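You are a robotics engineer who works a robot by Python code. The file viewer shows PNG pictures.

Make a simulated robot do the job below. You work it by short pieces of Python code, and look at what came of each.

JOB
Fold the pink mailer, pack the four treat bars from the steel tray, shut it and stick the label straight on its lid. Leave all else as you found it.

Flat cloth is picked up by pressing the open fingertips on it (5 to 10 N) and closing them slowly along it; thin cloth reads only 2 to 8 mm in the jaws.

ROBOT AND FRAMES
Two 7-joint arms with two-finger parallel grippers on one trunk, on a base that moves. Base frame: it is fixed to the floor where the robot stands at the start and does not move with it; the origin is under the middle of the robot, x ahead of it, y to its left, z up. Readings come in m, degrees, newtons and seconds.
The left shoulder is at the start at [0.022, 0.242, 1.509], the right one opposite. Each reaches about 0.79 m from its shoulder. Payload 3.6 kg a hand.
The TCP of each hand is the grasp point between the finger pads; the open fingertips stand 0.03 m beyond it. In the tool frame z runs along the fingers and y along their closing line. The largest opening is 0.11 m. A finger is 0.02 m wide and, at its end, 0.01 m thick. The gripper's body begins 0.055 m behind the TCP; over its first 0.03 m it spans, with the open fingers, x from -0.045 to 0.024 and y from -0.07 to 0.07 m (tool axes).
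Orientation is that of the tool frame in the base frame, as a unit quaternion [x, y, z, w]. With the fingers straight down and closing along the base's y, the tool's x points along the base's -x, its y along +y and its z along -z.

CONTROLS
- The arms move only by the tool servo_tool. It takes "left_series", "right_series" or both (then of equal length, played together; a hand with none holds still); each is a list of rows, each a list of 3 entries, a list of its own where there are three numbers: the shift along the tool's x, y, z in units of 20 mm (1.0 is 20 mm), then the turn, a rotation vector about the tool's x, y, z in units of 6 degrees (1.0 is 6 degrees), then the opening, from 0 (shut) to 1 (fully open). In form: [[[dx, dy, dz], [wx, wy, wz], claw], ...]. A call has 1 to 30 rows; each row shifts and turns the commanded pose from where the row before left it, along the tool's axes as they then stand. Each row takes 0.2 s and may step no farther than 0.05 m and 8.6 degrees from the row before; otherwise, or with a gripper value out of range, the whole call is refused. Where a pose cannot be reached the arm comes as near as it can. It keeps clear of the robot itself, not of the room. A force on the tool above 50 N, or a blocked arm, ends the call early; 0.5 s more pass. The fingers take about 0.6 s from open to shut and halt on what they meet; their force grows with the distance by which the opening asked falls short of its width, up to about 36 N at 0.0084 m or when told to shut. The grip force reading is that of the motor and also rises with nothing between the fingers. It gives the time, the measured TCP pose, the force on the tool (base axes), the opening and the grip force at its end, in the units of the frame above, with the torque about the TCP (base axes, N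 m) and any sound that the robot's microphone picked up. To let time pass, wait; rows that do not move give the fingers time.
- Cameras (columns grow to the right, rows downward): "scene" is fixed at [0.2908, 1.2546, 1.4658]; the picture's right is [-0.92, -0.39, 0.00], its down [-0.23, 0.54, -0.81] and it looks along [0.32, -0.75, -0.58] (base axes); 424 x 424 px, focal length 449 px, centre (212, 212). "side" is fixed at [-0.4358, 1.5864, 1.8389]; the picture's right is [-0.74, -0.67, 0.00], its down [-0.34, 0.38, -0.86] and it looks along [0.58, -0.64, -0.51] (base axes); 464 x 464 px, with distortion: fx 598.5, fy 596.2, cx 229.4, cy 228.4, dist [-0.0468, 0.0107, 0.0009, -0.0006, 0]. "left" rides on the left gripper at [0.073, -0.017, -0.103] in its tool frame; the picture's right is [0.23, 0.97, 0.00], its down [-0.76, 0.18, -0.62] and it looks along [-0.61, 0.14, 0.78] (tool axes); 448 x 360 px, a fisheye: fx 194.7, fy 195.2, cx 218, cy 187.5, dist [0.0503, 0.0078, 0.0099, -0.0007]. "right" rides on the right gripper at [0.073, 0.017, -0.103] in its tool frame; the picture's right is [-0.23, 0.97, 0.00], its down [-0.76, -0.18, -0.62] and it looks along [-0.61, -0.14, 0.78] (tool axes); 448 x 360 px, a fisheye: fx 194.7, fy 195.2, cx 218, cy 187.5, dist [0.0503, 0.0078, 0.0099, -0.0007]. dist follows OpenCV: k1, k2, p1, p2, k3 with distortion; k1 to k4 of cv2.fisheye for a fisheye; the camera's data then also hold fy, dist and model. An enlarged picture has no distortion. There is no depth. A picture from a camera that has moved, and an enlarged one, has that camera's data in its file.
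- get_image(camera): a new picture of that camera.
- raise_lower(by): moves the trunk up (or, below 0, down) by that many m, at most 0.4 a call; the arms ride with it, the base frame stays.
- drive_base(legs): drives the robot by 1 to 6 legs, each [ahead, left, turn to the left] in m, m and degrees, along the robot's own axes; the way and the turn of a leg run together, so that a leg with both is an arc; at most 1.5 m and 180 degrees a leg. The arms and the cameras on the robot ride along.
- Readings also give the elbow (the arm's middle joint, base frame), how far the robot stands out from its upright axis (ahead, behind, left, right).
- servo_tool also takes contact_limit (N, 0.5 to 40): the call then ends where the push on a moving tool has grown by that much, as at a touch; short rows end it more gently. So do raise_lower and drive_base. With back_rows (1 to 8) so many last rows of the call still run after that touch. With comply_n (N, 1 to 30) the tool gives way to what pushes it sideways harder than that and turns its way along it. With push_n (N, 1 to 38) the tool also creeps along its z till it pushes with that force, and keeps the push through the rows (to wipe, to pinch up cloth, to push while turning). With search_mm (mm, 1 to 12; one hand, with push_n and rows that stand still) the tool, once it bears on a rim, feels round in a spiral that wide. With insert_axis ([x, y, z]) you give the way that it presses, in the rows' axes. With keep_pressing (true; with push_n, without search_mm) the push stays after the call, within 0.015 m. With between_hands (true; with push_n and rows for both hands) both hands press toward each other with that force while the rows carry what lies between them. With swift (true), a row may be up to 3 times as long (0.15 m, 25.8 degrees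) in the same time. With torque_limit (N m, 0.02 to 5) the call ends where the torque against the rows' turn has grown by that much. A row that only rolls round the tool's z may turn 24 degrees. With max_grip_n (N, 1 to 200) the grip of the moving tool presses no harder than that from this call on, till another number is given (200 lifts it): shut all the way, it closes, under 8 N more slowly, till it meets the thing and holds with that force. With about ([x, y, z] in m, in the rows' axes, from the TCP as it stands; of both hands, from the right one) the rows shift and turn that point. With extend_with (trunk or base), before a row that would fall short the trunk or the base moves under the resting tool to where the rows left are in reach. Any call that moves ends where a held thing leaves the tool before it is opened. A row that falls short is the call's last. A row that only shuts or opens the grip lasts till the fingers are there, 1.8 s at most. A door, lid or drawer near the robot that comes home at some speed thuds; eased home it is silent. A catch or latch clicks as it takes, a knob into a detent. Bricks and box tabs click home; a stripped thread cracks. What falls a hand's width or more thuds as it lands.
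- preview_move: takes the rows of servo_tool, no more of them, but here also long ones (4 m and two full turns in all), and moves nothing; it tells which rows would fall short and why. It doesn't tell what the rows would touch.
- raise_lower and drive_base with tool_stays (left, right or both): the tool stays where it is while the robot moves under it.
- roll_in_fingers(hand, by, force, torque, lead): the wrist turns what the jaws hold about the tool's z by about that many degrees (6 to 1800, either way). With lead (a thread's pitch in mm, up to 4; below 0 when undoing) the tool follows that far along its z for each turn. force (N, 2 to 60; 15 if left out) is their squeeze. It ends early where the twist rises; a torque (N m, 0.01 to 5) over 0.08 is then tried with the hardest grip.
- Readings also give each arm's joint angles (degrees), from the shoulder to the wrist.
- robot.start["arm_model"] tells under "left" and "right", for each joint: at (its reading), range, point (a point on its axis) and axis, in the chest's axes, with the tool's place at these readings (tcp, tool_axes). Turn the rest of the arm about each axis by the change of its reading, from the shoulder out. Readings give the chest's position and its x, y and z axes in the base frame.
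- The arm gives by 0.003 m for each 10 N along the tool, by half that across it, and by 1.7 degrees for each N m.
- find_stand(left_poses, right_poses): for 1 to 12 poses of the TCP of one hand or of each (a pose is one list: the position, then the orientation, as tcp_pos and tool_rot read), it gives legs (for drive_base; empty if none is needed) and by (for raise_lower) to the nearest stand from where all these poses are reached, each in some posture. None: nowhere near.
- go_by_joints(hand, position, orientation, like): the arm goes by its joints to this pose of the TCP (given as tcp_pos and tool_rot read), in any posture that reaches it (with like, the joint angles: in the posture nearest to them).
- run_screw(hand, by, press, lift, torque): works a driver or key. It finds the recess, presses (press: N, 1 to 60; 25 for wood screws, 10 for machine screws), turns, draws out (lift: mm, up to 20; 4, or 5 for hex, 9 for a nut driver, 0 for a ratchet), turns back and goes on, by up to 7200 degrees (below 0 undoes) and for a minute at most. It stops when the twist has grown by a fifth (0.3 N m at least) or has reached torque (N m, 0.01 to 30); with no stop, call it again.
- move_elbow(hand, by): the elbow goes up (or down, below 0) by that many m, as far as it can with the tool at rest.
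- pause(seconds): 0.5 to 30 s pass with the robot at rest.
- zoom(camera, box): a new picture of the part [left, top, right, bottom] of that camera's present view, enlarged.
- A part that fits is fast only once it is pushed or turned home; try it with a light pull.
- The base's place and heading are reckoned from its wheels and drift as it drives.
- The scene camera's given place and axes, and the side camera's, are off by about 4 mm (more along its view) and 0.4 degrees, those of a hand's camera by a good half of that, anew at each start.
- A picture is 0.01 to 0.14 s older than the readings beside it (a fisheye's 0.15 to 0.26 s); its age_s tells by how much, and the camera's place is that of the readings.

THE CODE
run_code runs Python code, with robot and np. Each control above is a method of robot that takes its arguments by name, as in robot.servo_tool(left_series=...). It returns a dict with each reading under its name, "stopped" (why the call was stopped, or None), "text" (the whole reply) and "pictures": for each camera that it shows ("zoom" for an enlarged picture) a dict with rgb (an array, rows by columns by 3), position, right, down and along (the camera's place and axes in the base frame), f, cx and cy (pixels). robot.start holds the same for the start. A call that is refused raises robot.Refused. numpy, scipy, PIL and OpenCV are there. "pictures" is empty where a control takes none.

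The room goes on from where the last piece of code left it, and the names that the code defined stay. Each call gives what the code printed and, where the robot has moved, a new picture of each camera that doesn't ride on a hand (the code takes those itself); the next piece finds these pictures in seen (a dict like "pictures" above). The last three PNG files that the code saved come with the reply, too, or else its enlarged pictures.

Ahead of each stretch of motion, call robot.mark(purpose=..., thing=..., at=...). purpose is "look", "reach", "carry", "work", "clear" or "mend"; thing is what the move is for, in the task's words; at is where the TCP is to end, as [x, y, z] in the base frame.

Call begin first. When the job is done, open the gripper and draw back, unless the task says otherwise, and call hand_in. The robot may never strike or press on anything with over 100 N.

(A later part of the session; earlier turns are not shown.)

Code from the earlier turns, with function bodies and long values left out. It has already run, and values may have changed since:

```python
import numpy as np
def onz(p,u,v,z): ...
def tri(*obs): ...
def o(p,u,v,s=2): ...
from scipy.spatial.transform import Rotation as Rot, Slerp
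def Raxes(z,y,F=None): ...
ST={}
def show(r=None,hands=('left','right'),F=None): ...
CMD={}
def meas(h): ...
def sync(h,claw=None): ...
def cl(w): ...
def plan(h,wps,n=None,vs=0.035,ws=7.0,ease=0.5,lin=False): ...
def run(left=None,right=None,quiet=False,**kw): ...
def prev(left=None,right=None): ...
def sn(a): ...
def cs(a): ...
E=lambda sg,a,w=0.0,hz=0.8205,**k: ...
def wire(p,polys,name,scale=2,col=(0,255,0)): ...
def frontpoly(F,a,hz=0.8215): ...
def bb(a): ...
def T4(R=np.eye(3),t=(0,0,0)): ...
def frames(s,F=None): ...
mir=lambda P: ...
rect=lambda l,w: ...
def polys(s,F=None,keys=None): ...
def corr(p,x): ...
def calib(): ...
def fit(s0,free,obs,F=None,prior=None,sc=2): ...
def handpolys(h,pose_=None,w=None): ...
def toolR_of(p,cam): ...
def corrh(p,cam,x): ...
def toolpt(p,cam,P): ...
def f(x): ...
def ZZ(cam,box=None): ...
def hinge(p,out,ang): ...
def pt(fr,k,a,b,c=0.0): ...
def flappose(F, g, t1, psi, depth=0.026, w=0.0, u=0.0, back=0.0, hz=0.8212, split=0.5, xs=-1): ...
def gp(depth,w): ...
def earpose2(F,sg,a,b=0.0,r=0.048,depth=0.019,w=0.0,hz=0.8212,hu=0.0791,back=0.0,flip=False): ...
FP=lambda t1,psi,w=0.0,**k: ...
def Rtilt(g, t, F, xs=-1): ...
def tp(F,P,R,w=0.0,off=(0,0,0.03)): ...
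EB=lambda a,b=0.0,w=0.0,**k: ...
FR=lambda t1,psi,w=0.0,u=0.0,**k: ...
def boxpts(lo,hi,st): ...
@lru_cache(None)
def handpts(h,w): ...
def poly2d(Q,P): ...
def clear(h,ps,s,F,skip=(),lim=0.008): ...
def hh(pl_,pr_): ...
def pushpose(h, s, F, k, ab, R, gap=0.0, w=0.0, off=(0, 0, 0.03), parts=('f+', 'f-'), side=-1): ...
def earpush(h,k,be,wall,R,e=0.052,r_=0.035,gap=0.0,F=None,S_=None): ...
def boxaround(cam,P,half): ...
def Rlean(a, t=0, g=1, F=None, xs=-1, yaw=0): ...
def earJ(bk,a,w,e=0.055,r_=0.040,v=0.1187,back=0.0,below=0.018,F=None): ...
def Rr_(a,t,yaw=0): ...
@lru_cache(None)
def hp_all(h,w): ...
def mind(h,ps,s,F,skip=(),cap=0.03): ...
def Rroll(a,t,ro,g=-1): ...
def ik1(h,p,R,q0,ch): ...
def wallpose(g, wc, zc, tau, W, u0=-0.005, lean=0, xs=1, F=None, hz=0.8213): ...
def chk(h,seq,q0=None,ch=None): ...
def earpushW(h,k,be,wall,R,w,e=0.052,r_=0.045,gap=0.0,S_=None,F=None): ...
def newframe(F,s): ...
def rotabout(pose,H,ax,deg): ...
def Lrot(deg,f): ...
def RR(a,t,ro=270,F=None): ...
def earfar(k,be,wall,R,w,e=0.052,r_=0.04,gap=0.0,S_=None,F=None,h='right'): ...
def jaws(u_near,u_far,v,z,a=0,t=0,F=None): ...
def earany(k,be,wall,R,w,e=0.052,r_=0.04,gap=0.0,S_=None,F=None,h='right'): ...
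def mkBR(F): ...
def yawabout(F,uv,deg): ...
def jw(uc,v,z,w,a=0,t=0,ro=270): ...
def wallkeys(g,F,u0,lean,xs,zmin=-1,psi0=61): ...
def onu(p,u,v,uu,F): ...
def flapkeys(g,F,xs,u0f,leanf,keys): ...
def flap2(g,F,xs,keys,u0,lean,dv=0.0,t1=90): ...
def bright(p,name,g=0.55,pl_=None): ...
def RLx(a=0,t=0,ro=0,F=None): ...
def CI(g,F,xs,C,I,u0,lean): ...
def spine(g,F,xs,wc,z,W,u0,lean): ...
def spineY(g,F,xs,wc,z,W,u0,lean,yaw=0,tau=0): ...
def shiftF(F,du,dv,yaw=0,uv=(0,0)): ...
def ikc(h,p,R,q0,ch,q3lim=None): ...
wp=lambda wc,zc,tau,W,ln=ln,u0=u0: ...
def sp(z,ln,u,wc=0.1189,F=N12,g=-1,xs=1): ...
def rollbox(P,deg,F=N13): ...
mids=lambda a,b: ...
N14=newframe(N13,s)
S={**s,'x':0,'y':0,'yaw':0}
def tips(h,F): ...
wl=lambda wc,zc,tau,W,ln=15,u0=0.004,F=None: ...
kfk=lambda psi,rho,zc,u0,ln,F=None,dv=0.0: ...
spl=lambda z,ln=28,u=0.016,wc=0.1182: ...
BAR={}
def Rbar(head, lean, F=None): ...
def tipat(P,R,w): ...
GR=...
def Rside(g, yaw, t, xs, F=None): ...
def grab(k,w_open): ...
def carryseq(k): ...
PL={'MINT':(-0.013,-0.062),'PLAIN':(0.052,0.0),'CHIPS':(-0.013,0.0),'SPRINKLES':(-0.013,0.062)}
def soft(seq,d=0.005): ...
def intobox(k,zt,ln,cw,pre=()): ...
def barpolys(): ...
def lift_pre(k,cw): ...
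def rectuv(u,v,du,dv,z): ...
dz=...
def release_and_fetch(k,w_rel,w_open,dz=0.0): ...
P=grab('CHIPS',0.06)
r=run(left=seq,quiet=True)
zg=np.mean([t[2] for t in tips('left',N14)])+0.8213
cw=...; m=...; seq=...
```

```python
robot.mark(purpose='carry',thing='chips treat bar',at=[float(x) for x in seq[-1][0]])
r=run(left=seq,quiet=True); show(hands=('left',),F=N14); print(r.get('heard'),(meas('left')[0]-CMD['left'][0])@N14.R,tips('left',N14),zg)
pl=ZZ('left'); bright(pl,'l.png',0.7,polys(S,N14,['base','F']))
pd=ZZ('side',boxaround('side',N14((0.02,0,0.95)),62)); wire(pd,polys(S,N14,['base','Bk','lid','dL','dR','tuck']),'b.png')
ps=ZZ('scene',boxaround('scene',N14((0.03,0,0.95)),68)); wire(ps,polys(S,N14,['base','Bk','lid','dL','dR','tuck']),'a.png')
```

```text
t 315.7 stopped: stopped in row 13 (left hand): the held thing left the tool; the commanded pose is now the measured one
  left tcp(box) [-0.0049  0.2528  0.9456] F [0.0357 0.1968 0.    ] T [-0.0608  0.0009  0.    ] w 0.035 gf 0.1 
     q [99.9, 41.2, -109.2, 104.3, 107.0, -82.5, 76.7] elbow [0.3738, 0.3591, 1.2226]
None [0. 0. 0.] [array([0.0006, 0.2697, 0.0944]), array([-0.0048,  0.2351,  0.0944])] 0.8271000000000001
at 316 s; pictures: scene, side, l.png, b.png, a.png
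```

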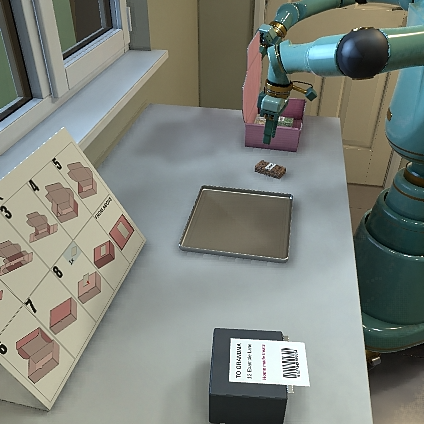

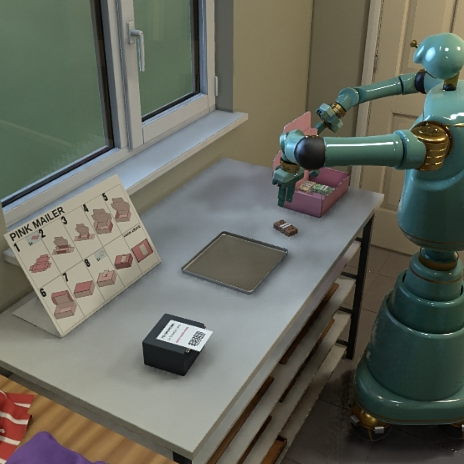

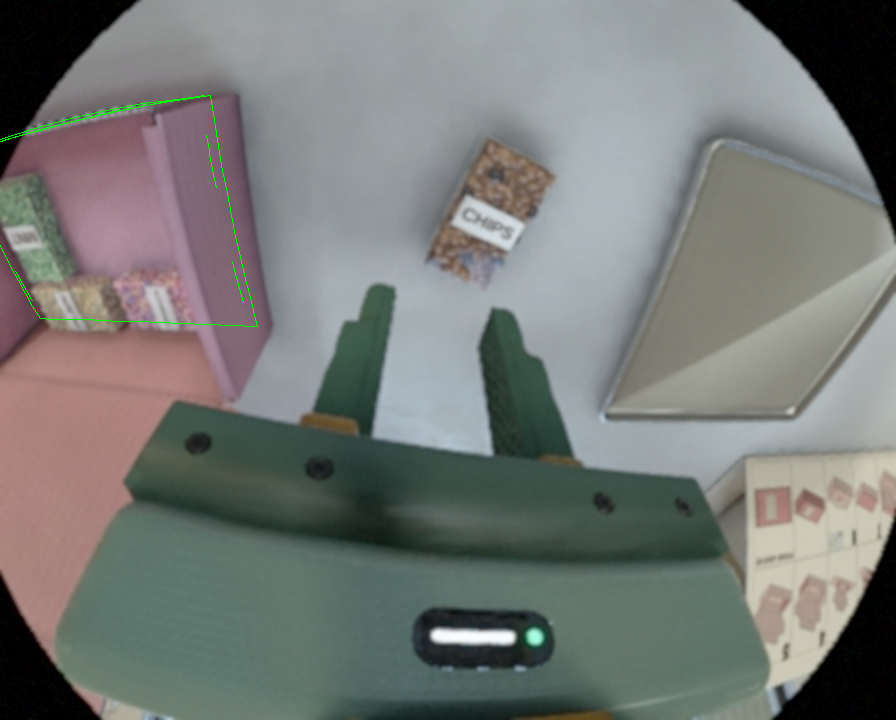

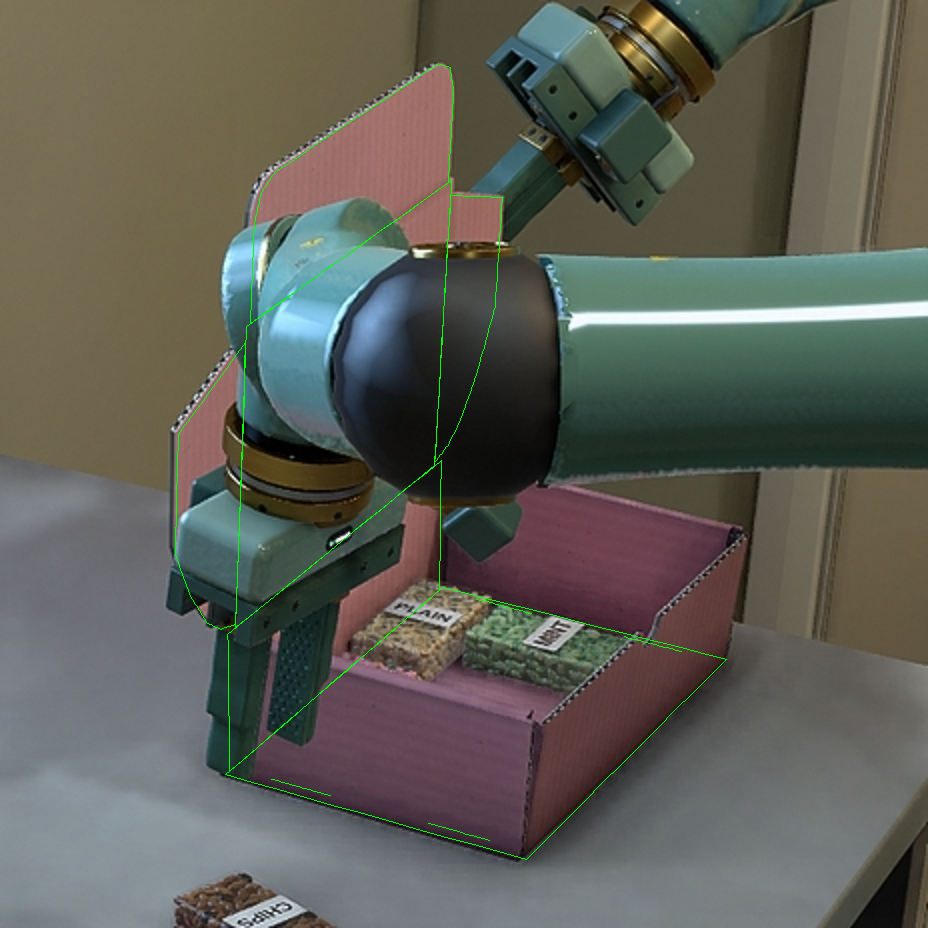

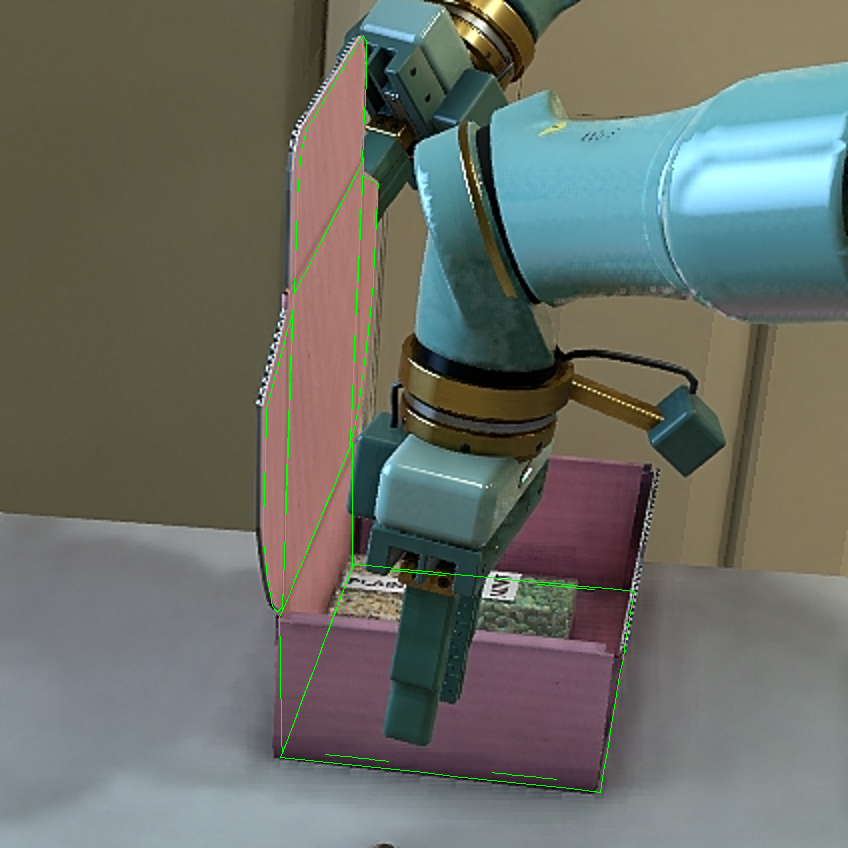

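```python
sync('right',0.0); print([l for l in r['text'].split('\n') if 'heard' in l or 'stop' in l])
Tc=N14((-0.01,0.275,0.835))
ts=ZZ('scene',boxaround('scene',Tc,22)); td=ZZ('side',boxaround('side',Tc,22))
bright(ts,'a.png',0.85); bright(td,'b.png',0.85); pl=ZZ('left',[190,55,300,165]); bright(pl,'l.png',0.8)
print(set(x[2] for x in seq))
```

```text
['stops so far: 1, the hardest at 100 N', 'stopped in row 13 (left hand): the held thing left the tool; the commanded pose is now the measured one']
{0.31636363636363635}
at 316 s; pictures: a.png, b.png, l.png
```

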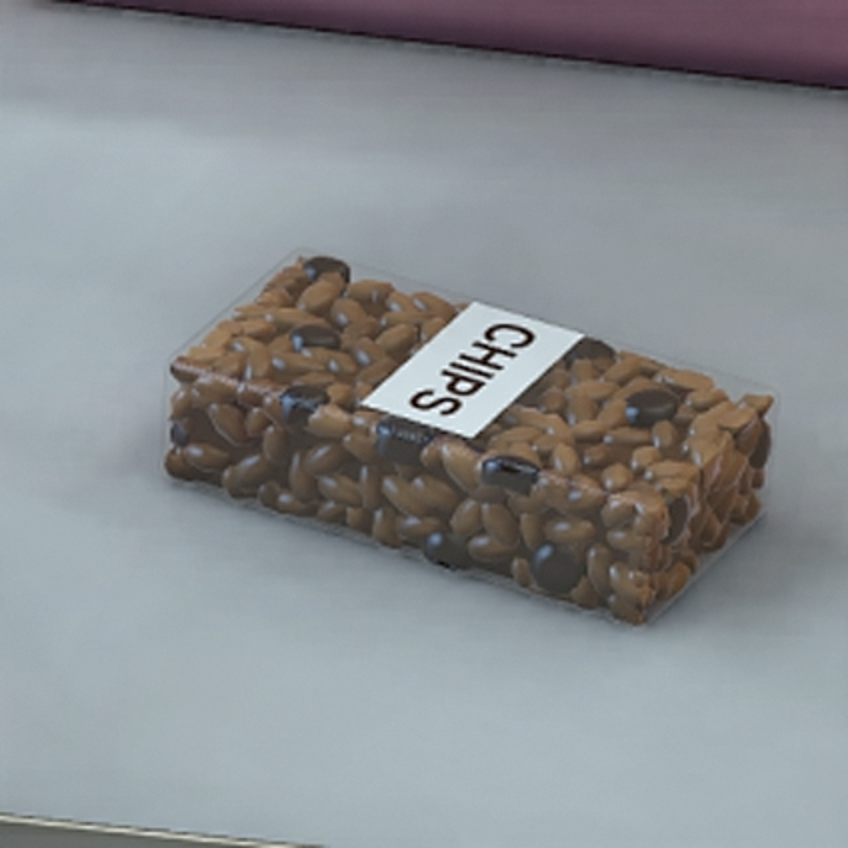

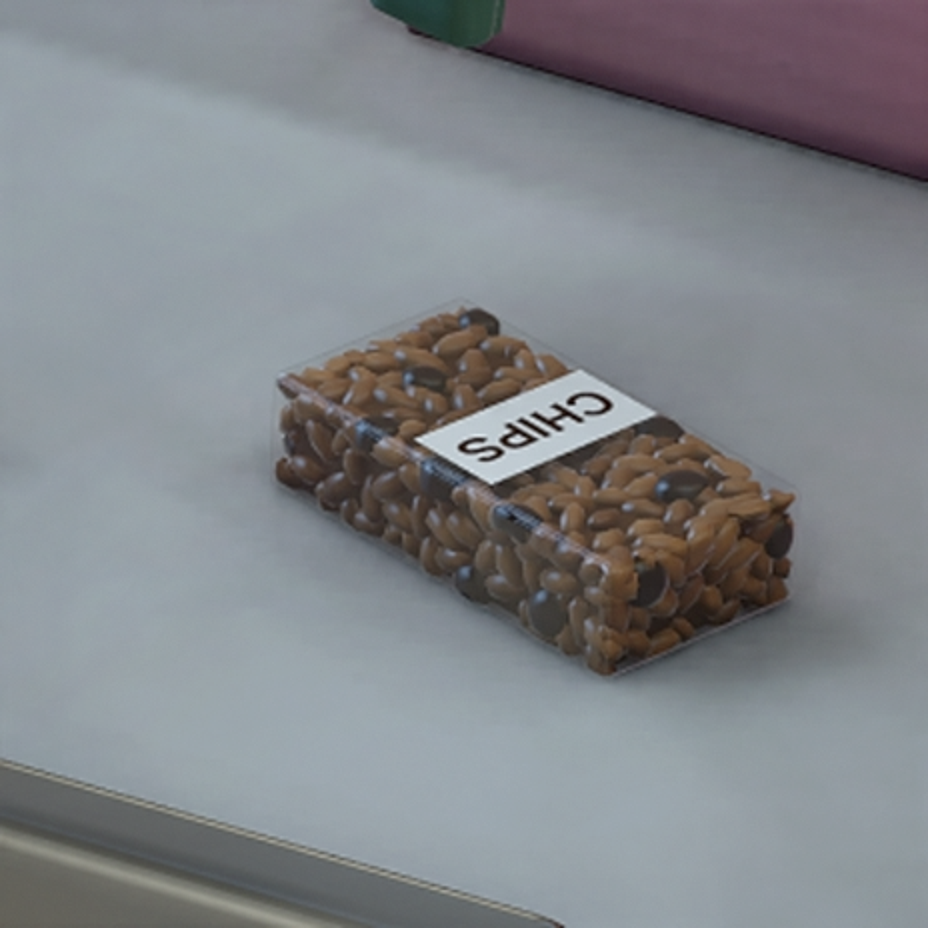

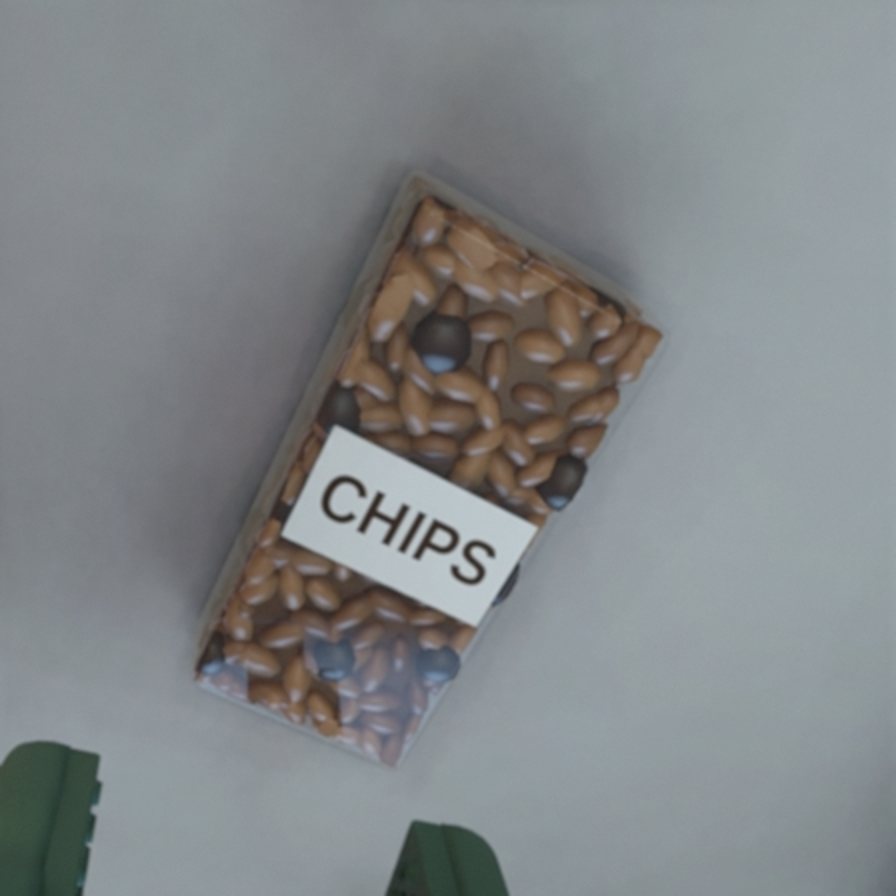

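```python
T=[tri(o(ts,*a),o(td,*b),o(pl,*c)) for a,b,c in zip([(472,302),(584,334),(474,438),(364,402)],[(580,369),(658,414),(493,484),(415,437)],[(281,535),(334,426),(539,526),(474,627)])]
c=np.mean([t[0] for t in T],0); X=np.array([onz(*o(ts,*x),c[2]) for x in((300,247),(780,392),(655,510),(165,362))]); a=np.degrees(np.arctan2(*(X[0]-X[1]+X[3]-X[2])[[1,0]]))
print(c,X.mean(0),a,[t[1] for t in T])
BAR['CHIPS']=(c,a); GR['CHIPS']=(a-N14.deg,5,0.8232)
P=grab('CHIPS',0.06); Pa=[P[0]+[0,0,0.04],P[1],cl(0.06)]
seq=soft(plan('left',[Pa,P],vs=0.028),0.004)+[[P[0],P[1],cl(0.032)]]
robot.mark(purpose='mend',thing='chips treat bar',at=[float(x) for x in P[0]])
r=run(left=seq,quiet=True); show(hands=('left',),F=N14); print(r.get('heard'),(meas('left')[0]-CMD['left'][0])@N14.R,tips('left',N14))
zg=np.mean([t[2] for t in tips('left',N14)])+0.8213
p1=ZZ('left',[150,70,290,210]); bright(p1,'a.png',0.8)
if not r['stopped'] and 0.038<ST['left_gripper_width']<0.044:
    cw=0.032; hd,ln,z=GR['CHIPS']; cu=N14.inv(c)
    seq=plan('left',[tipat([c[0],c[1],z+0.03],Rbar(hd,ln),cw),tipat(N14((cu[0]-0.003,cu[1]-0.04,z+0.078)),Rbar(hd*.4,ln),cw)],vs=0.026,ws=5)
    robot.mark(purpose='carry',thing='chips treat bar',at=[float(x) for x in N14((-0.016,0.052,0.855))])
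    r=run(left=seq,quiet=True); show(hands=('left',),F=N14)
    p2=ZZ('left',[150,70,290,210]); bright(p2,'b.png',0.8)
```

```text
[0.5735 0.1872 0.8471] [0.575  0.1896 0.8471] -9.35806291652159 [[0.0023, 0.0021, 0.0009], [0.0019, 0.0023, 0.0008], [0.0018, 0.0018, 0.0006], [0.0017, 0.0015, 0.0007]]
t 318.0 stopped: None
  left tcp(box) [-0.0172  0.2768  0.8507] F [-0.3666 -0.3401 -0.8   ] T [0.025 0.026 0.   ] w 0.0321 gf 0.1 
     q [87.0, 43.1, -109.5, 99.7, 94.2, -72.8, 60.1] elbow [0.3598, 0.364, 1.1671]
None [ 0.0021  0.0011 -0.0024] [array([-0.0093,  0.291 , -0.0005]), array([-0.0202,  0.2608, -0.0005])]
at 318 s; pictures: scene, side, a.png
```

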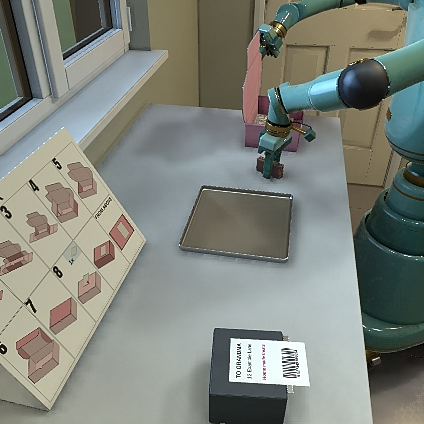

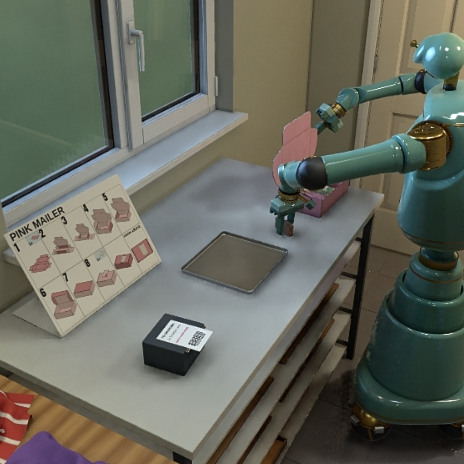

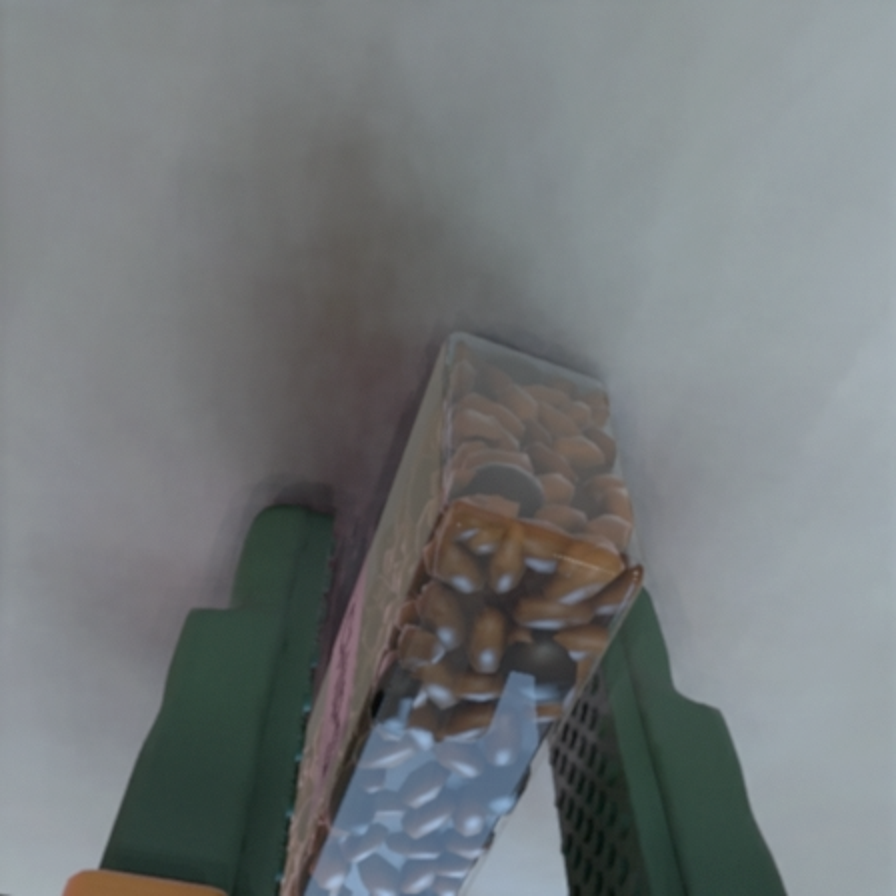

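```python
Tc=N14((-0.015,0.275,0.845))
ts=ZZ('scene',boxaround('scene',Tc,24)); td=ZZ('side',boxaround('side',Tc,24))
bright(ts,'a.png',0.75); bright(td,'b.png',0.75); pl=ZZ('left'); bright(pl,'l.png',0.8)
```

```text
at 318 s; pictures: a.png, b.png, l.png
```

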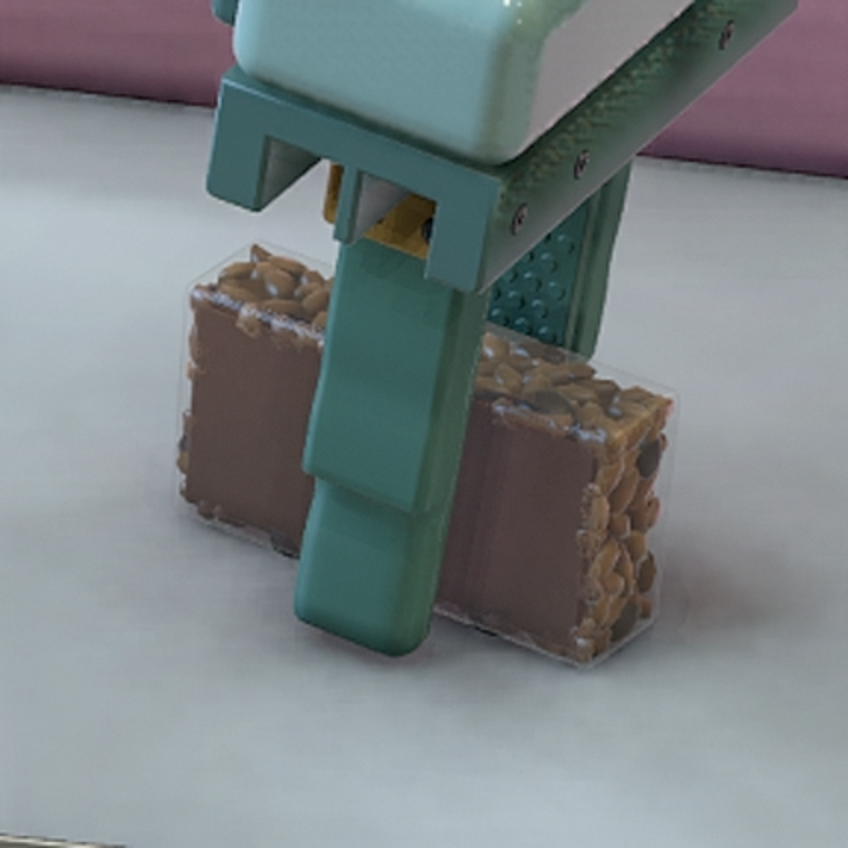

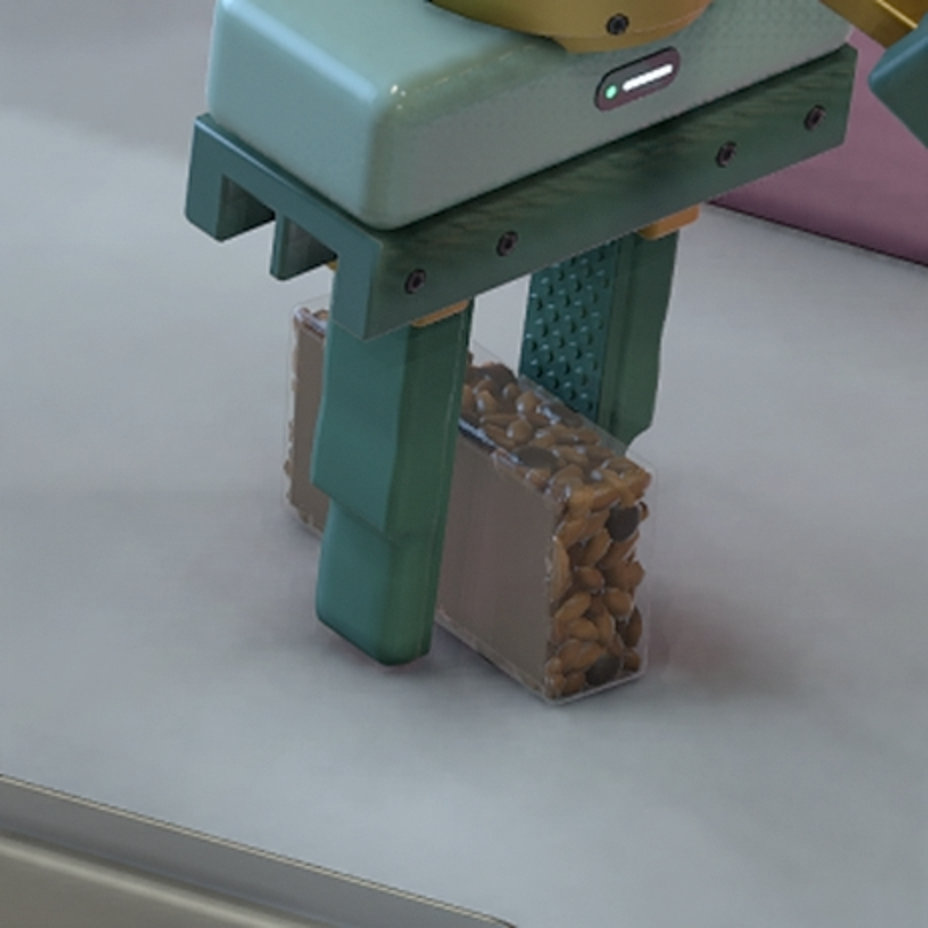

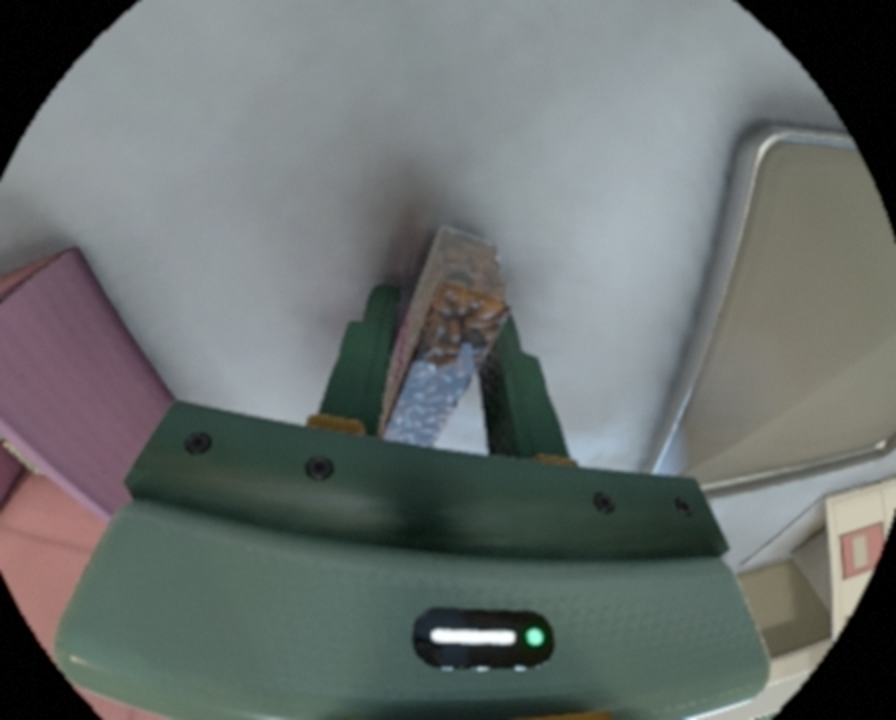

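```python
X=[tri(o(ts,*a),o(td,*b))[0] for a,b in(((590,670),(556,704)),((655,622),(648,674)),((175,497),(285,505)),((678,388),(657,462)))]
R=CMD['left'][1]; c0=CMD['left'][0]+R.apply([0,0,0.03]); nn=R.as_matrix()[:,1]; nn=nn*np.sign(nn@N14.R[:,1]); ee=np.cross(nn,[0,0,1])
print([(round((x-c0)@ee,4),round((x-c0)@nn,4),round(x[2],4)) for x in X])
```

```text
[(np.float64(-0.0333), np.float64(0.012), np.float64(0.8198)), (np.float64(-0.0349), np.float64(-0.0082), np.float64(0.8189)), (np.float64(0.0447), np.float64(0.0032), np.float64(0.821)), (np.float64(-0.035), np.float64(-0.0069), np.float64(0.8615))]
at 318 s; pictures: none, as the robot has not moved
```

```python
hd=GR['CHIPS'][0]; R2_=Rbar(hd-6,5); c0[2]=0.820
def pz(n,z,W,R=R2_): return tipat(c0+ee*0.004+nn*(n+W/2)+[0,0,z+0.001],R,W)
seq=[[CMD['left'][0],R,cl(0.06)],pz(-0.034,0.016,0.075,Rbar(hd-3,5)),pz(-0.024,0.028,0.08),pz(-0.014,0.029,0.08),pz(-0.006,0.034,0.08),pz(0.002,0.038,0.08),pz(0.010,0.040,0.08),pz(0.016,0.040,0.08),pz(0.016,0.040,0.08)]
prev(left=seq)
robot.mark(purpose='mend',thing='chips treat bar',at=[float(x) for x in seq[-1][0]])
r=run(left=seq,quiet=True); show(hands=('left',),F=N14); print(r.get('heard'))
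```

```text
preview left 9 every row is in reach
t 320.2 stopped: None
  left tcp(box) [0.005  0.3272 0.8918] F [-0.1071 -0.5904  0.    ] T [-0.0054 -0.0295 -0.02  ] w 0.0802 gf 0.1 
     q [90.8, 49.4, -106.5, 97.0, 102.7, -76.8, 43.6] elbow [0.3348, 0.384, 1.1857]
None
at 320 s; pictures: scene, side
```

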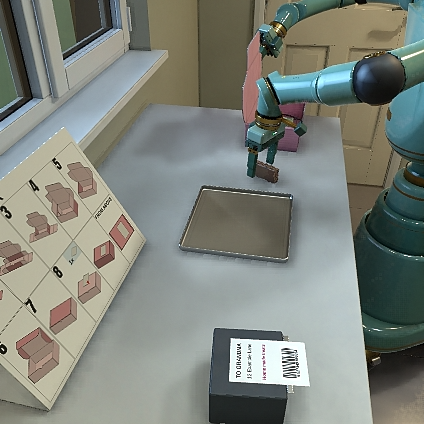

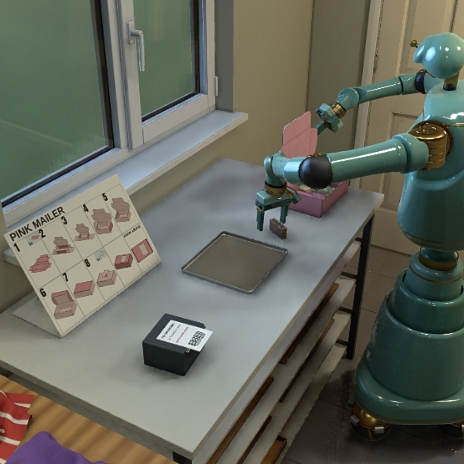

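```python
Tc=N14((-0.003,0.305,0.84))
ts=ZZ('scene',boxaround('scene',Tc,24)); td=ZZ('side',boxaround('side',Tc,24))
bright(ts,'a.png',0.75); bright(td,'b.png',0.75); pl=ZZ('left',[130,60,280,210]); bright(pl,'l.png',0.8)
```

```text
at 320 s; pictures: a.png, b.png, l.png
```

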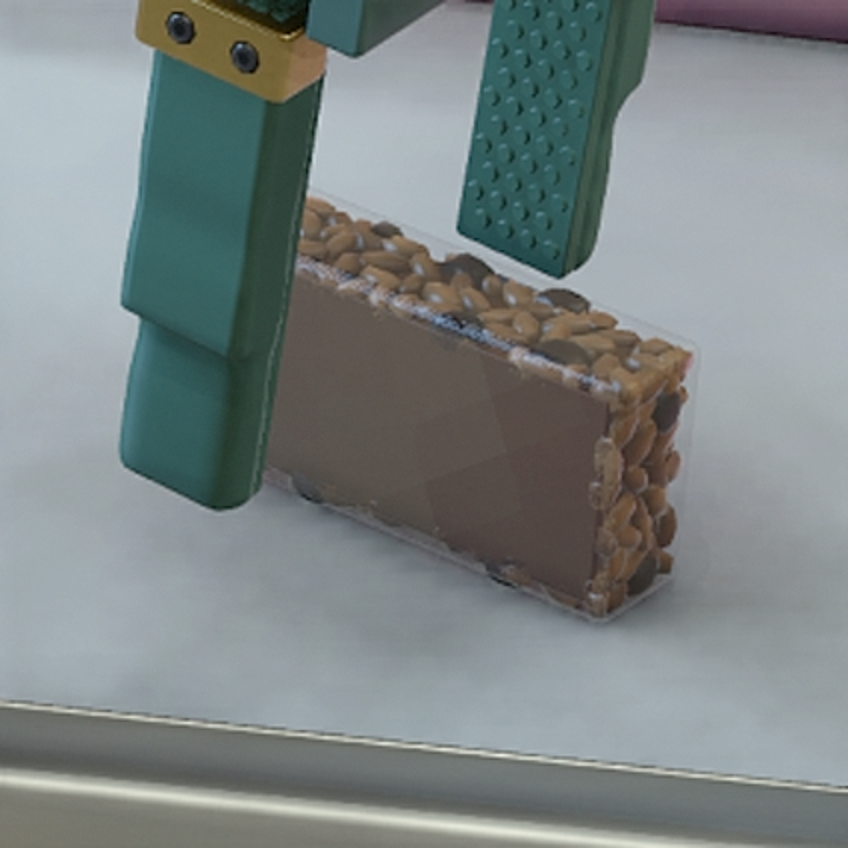

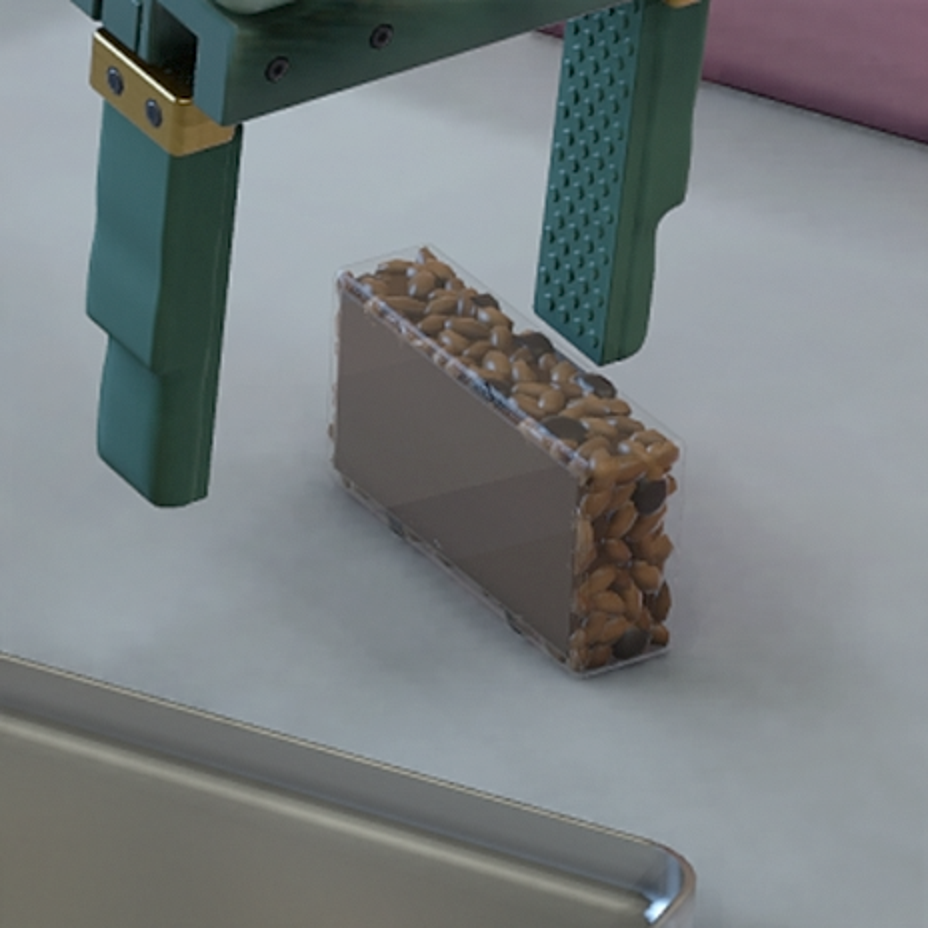

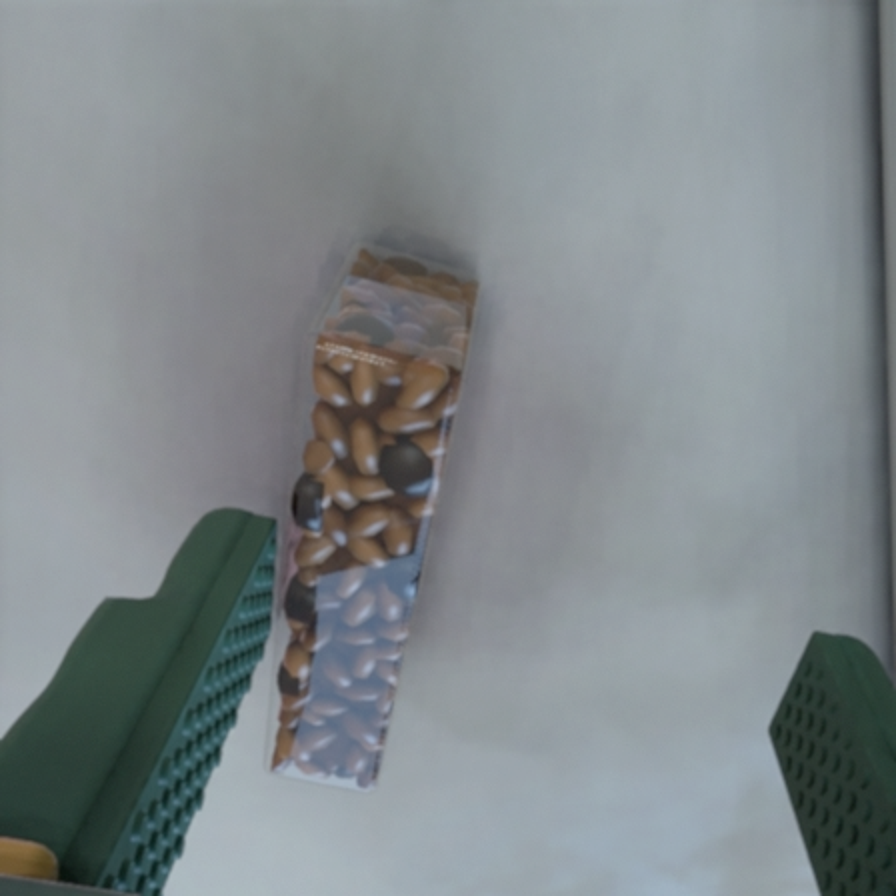

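```python
X=[tri(o(ts,*a),o(td,*b))[0] for a,b in(((602,624),(582,678)),((675,580),(671,652)),((701,343),(686,440)))]
Y=[onz(*o(td,*a),0.8605) for a in((337,270),(422,243),(686,440),(592,470))]; Y2=[onz(*o(pl,*a),0.8605) for a in((268,771),(316,334),(463,369),(375,793))]
print(np.round(X,4),np.mean(Y,0),np.mean(Y2,0)); a=np.degrees(np.arctan2(*(Y2[0]-Y2[1]+Y2[3]-Y2[2])[[1,0]])); a1=np.degrees(np.arctan2(*(Y[0]-Y[3]+Y[1]-Y[2])[[1,0]])); print(a,a1)
cb=(np.mean(Y,0)+np.mean(Y2,0))/2; hd=(a+a1)/2-N14.deg; print(N14.inv(cb),hd)
def Rt(tau,ln=5,head=0):
    R0=Raxes([0,0,-1],np.cross([0,0,-1],[-1,0,0]))
    return Rot.from_matrix(N14.R)*Rot.from_euler('z',head,degrees=True)*Rot.from_euler('x',-tau,degrees=True)*Rot.from_euler('y',-ln,degrees=True)*R0
def laypose(tau,ve,ze,W,up=0.016,u=-0.016):
    # bar's lower +v edge at (ve, ze above floor)
    t=np.array([ve,0.8225+ze])+up*np.array([sn(tau),cs(tau)])+0.0103*np.array([-cs(tau),sn(tau)])
    return tipat(N14((u,t[0],t[1])),Rt(tau),W)
for ve in(-0.012,-0.016):
    P=laypose(36,ve,0.0005,0.029); print(ve,clear('left',P,S,N14,lim=0.02),chk('left',[P]))
    Pw=[P[0]-P[1].apply([0,0,0.035])+N14.R@[0,0,0.0],P[1],P[2]]; print('  ',clear('left',Pw,S,N14,lim=0.02))
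```

```text
[[0.5496 0.2311 0.8188]
 [0.5427 0.2154 0.8196]
 [0.5426 0.2149 0.8614]] [0.5832 0.2115 0.8605] [0.5812 0.2135 0.8605]
-17.402770229458955 -17.741385111902705
[-0.0038  0.2982  0.8605] -27.849947988761436
-0.012 [('f+', 'table', 6.9), ('f+', 'base', 4.4), ('body', 'eFL', 17.2), ('body', 'L1', 18.8), ('body', 'L2', 13.1), ('body', 'L3', 12.8)] [([74, 19, -96, 88, 91, -48, 79], 0.0, 42)]
   [('body', 'eFL', 17.3), ('body', 'L1', 18.8), ('body', 'L2', 13.1), ('body', 'L3', 13.0)]
-0.016 [('f+', 'table', 6.9), ('f+', 'base', 4.4), ('body', 'L2', 16.3), ('body', 'L3', 16.1)] [([74, 19, -96, 88, 91, -48, 79], 0.0, 42)]
   [('body', 'L2', 16.3), ('body', 'L3', 16.1)]
at 320 s; pictures: none, as the robot has not moved
```

```python
Rg=Rbar(hd,5)
seq=plan('left',[tipat([cb[0],cb[1],0.860]+nn*0.008,Rg,0.06),tipat([cb[0],cb[1],0.8372],Rg,0.045)],vs=0.014)
seq+=[[seq[-1][0],Rg,cl(0.0135)]]
r=run(left=seq,quiet=True); show(hands=('left',),F=N14); print(tips('left',N14))
zg=np.mean([t[2] for t in tips('left',N14)])+0.8213
p1=ZZ('left',[150,100,290,240]); bright(p1,'a.png',0.8)
if not r['stopped'] and 0.018<ST['left_gripper_width']<0.025:
    cw=0.0135; cu=N14.inv(cb)
    seq=plan('left',[tipat([cb[0],cb[1],0.862],Rg,cw),tipat(N14((cu[0]-0.005,cu[1]-0.06,0.912)),Rt(6,5,hd*.4),cw)],vs=0.026,ws=5)
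    robot.mark(purpose='carry',thing='chips treat bar',at=[float(x) for x in laypose(36,-0.012,0.0005,cw)[0]])
    r=run(left=seq,quiet=True); show(hands=('left',),F=N14)
    p2=ZZ('left',[150,100,290,240]); bright(p2,'b.png',0.8)
```

```text
t 322.9 stopped: None
  left tcp(box) [-0.0057  0.2976  0.8666] F [1.0375 0.1168 1.4   ] T [-0.0358  0.0268 -0.01  ] w 0.0203 gf 28.9 
     q [88.9, 45.6, -108.7, 97.7, 98.8, -73.5, 45.7] elbow [0.3521, 0.3722, 1.1764]
[array([0.0013, 0.3053, 0.0154]), array([-0.0083,  0.2874,  0.0154])]
t 324.8 stopped: None
  left tcp(box) [-0.0102  0.2413  0.9422] F [ 0.3579 -0.2682  0.1   ] T [0.0018 0.0098 0.    ] w 0.0203 gf 28.3 
     q [97.3, 43.4, -106.7, 104.7, 108.4, -78.0, 70.3] elbow [0.3649, 0.366, 1.2095]
at 325 s; pictures: scene, side, a.png, b.png
```

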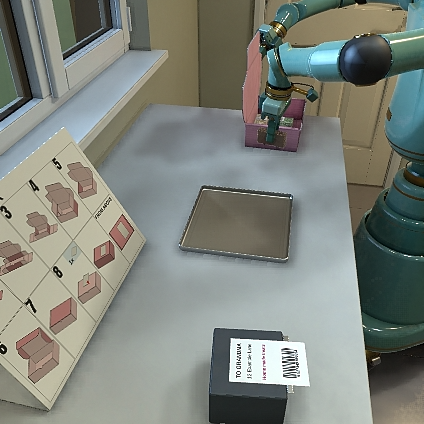

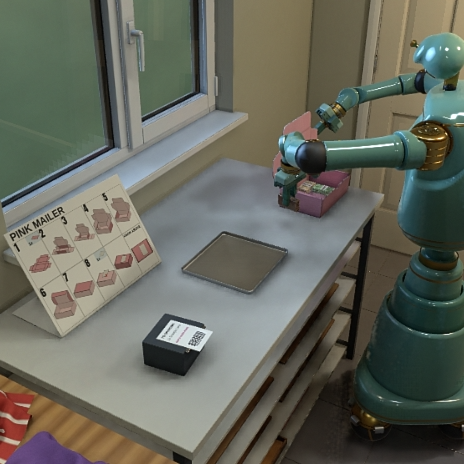

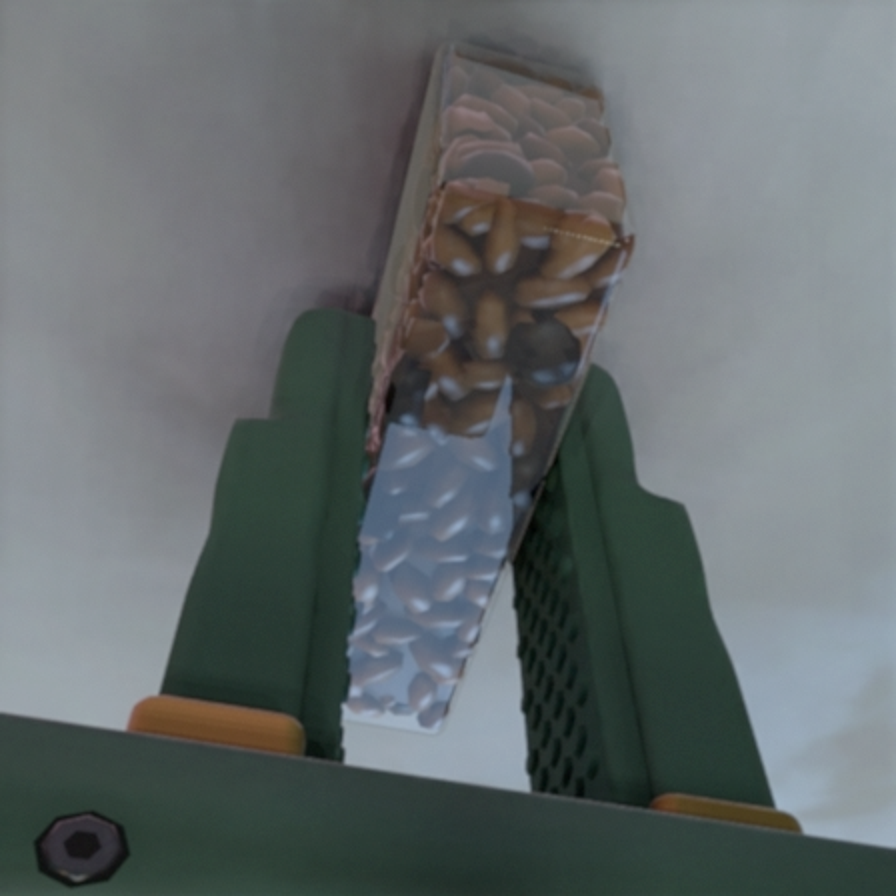

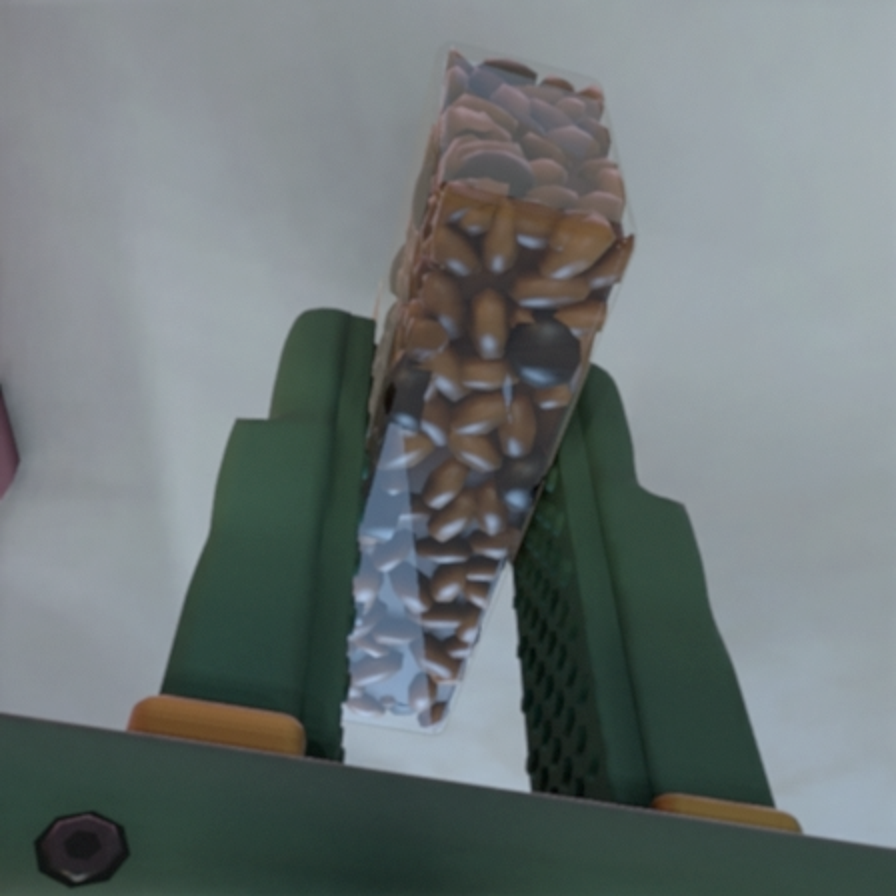

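```python
end=laypose(36,-0.012,0.001,cw,up=0.0167)
w=[tipat(N14((-0.014,0.165,0.934)),Rt(14,5,-2),cw),tipat(N14((-0.016,0.06,0.93)),Rt(28),cw),[end[0]+N14.R@[0,0.012,0.05],end[1],end[2]],end]
seq=soft(plan('left',w,vs=0.028,ws=5),0.004)
print([(round(mind('left',[x[0],x[1],cl(0.0203)],S,N14)[0]*1000)) for x in seq]); prev(left=seq)
r=run(left=seq,quiet=True); show(hands=('left',),F=N14); print(r.get('heard'),(meas('left')[0]-CMD['left'][0])@N14.R)
pl=ZZ('left'); bright(pl,'l.png',0.7)
pd=ZZ('side',boxaround('side',N14((0.0,0,0.86)),35)); bright(pd,'b.png',0.8)
```

```text
[30, 30, 30, 30, 30, 30, 30, 30, 30, 30, 29, 21, 14, 10]
preview left 14 every row is in reach
t 327.8 stopped: None
  left tcp(box) [-0.0174  0.0064  0.8671] F [-1.0375 -0.1168  2.9   ] T [-0.0681  0.1851 -0.01  ] w 0.0203 gf 28.5 
     q [75.6, 19.0, -98.3, 88.3, 92.0, -45.6, 78.5] elbow [0.4268, 0.2564, 1.1052]
None [ 0.0013 -0.0006 -0.0001]
at 328 s; pictures: scene, side, l.png, b.png
```

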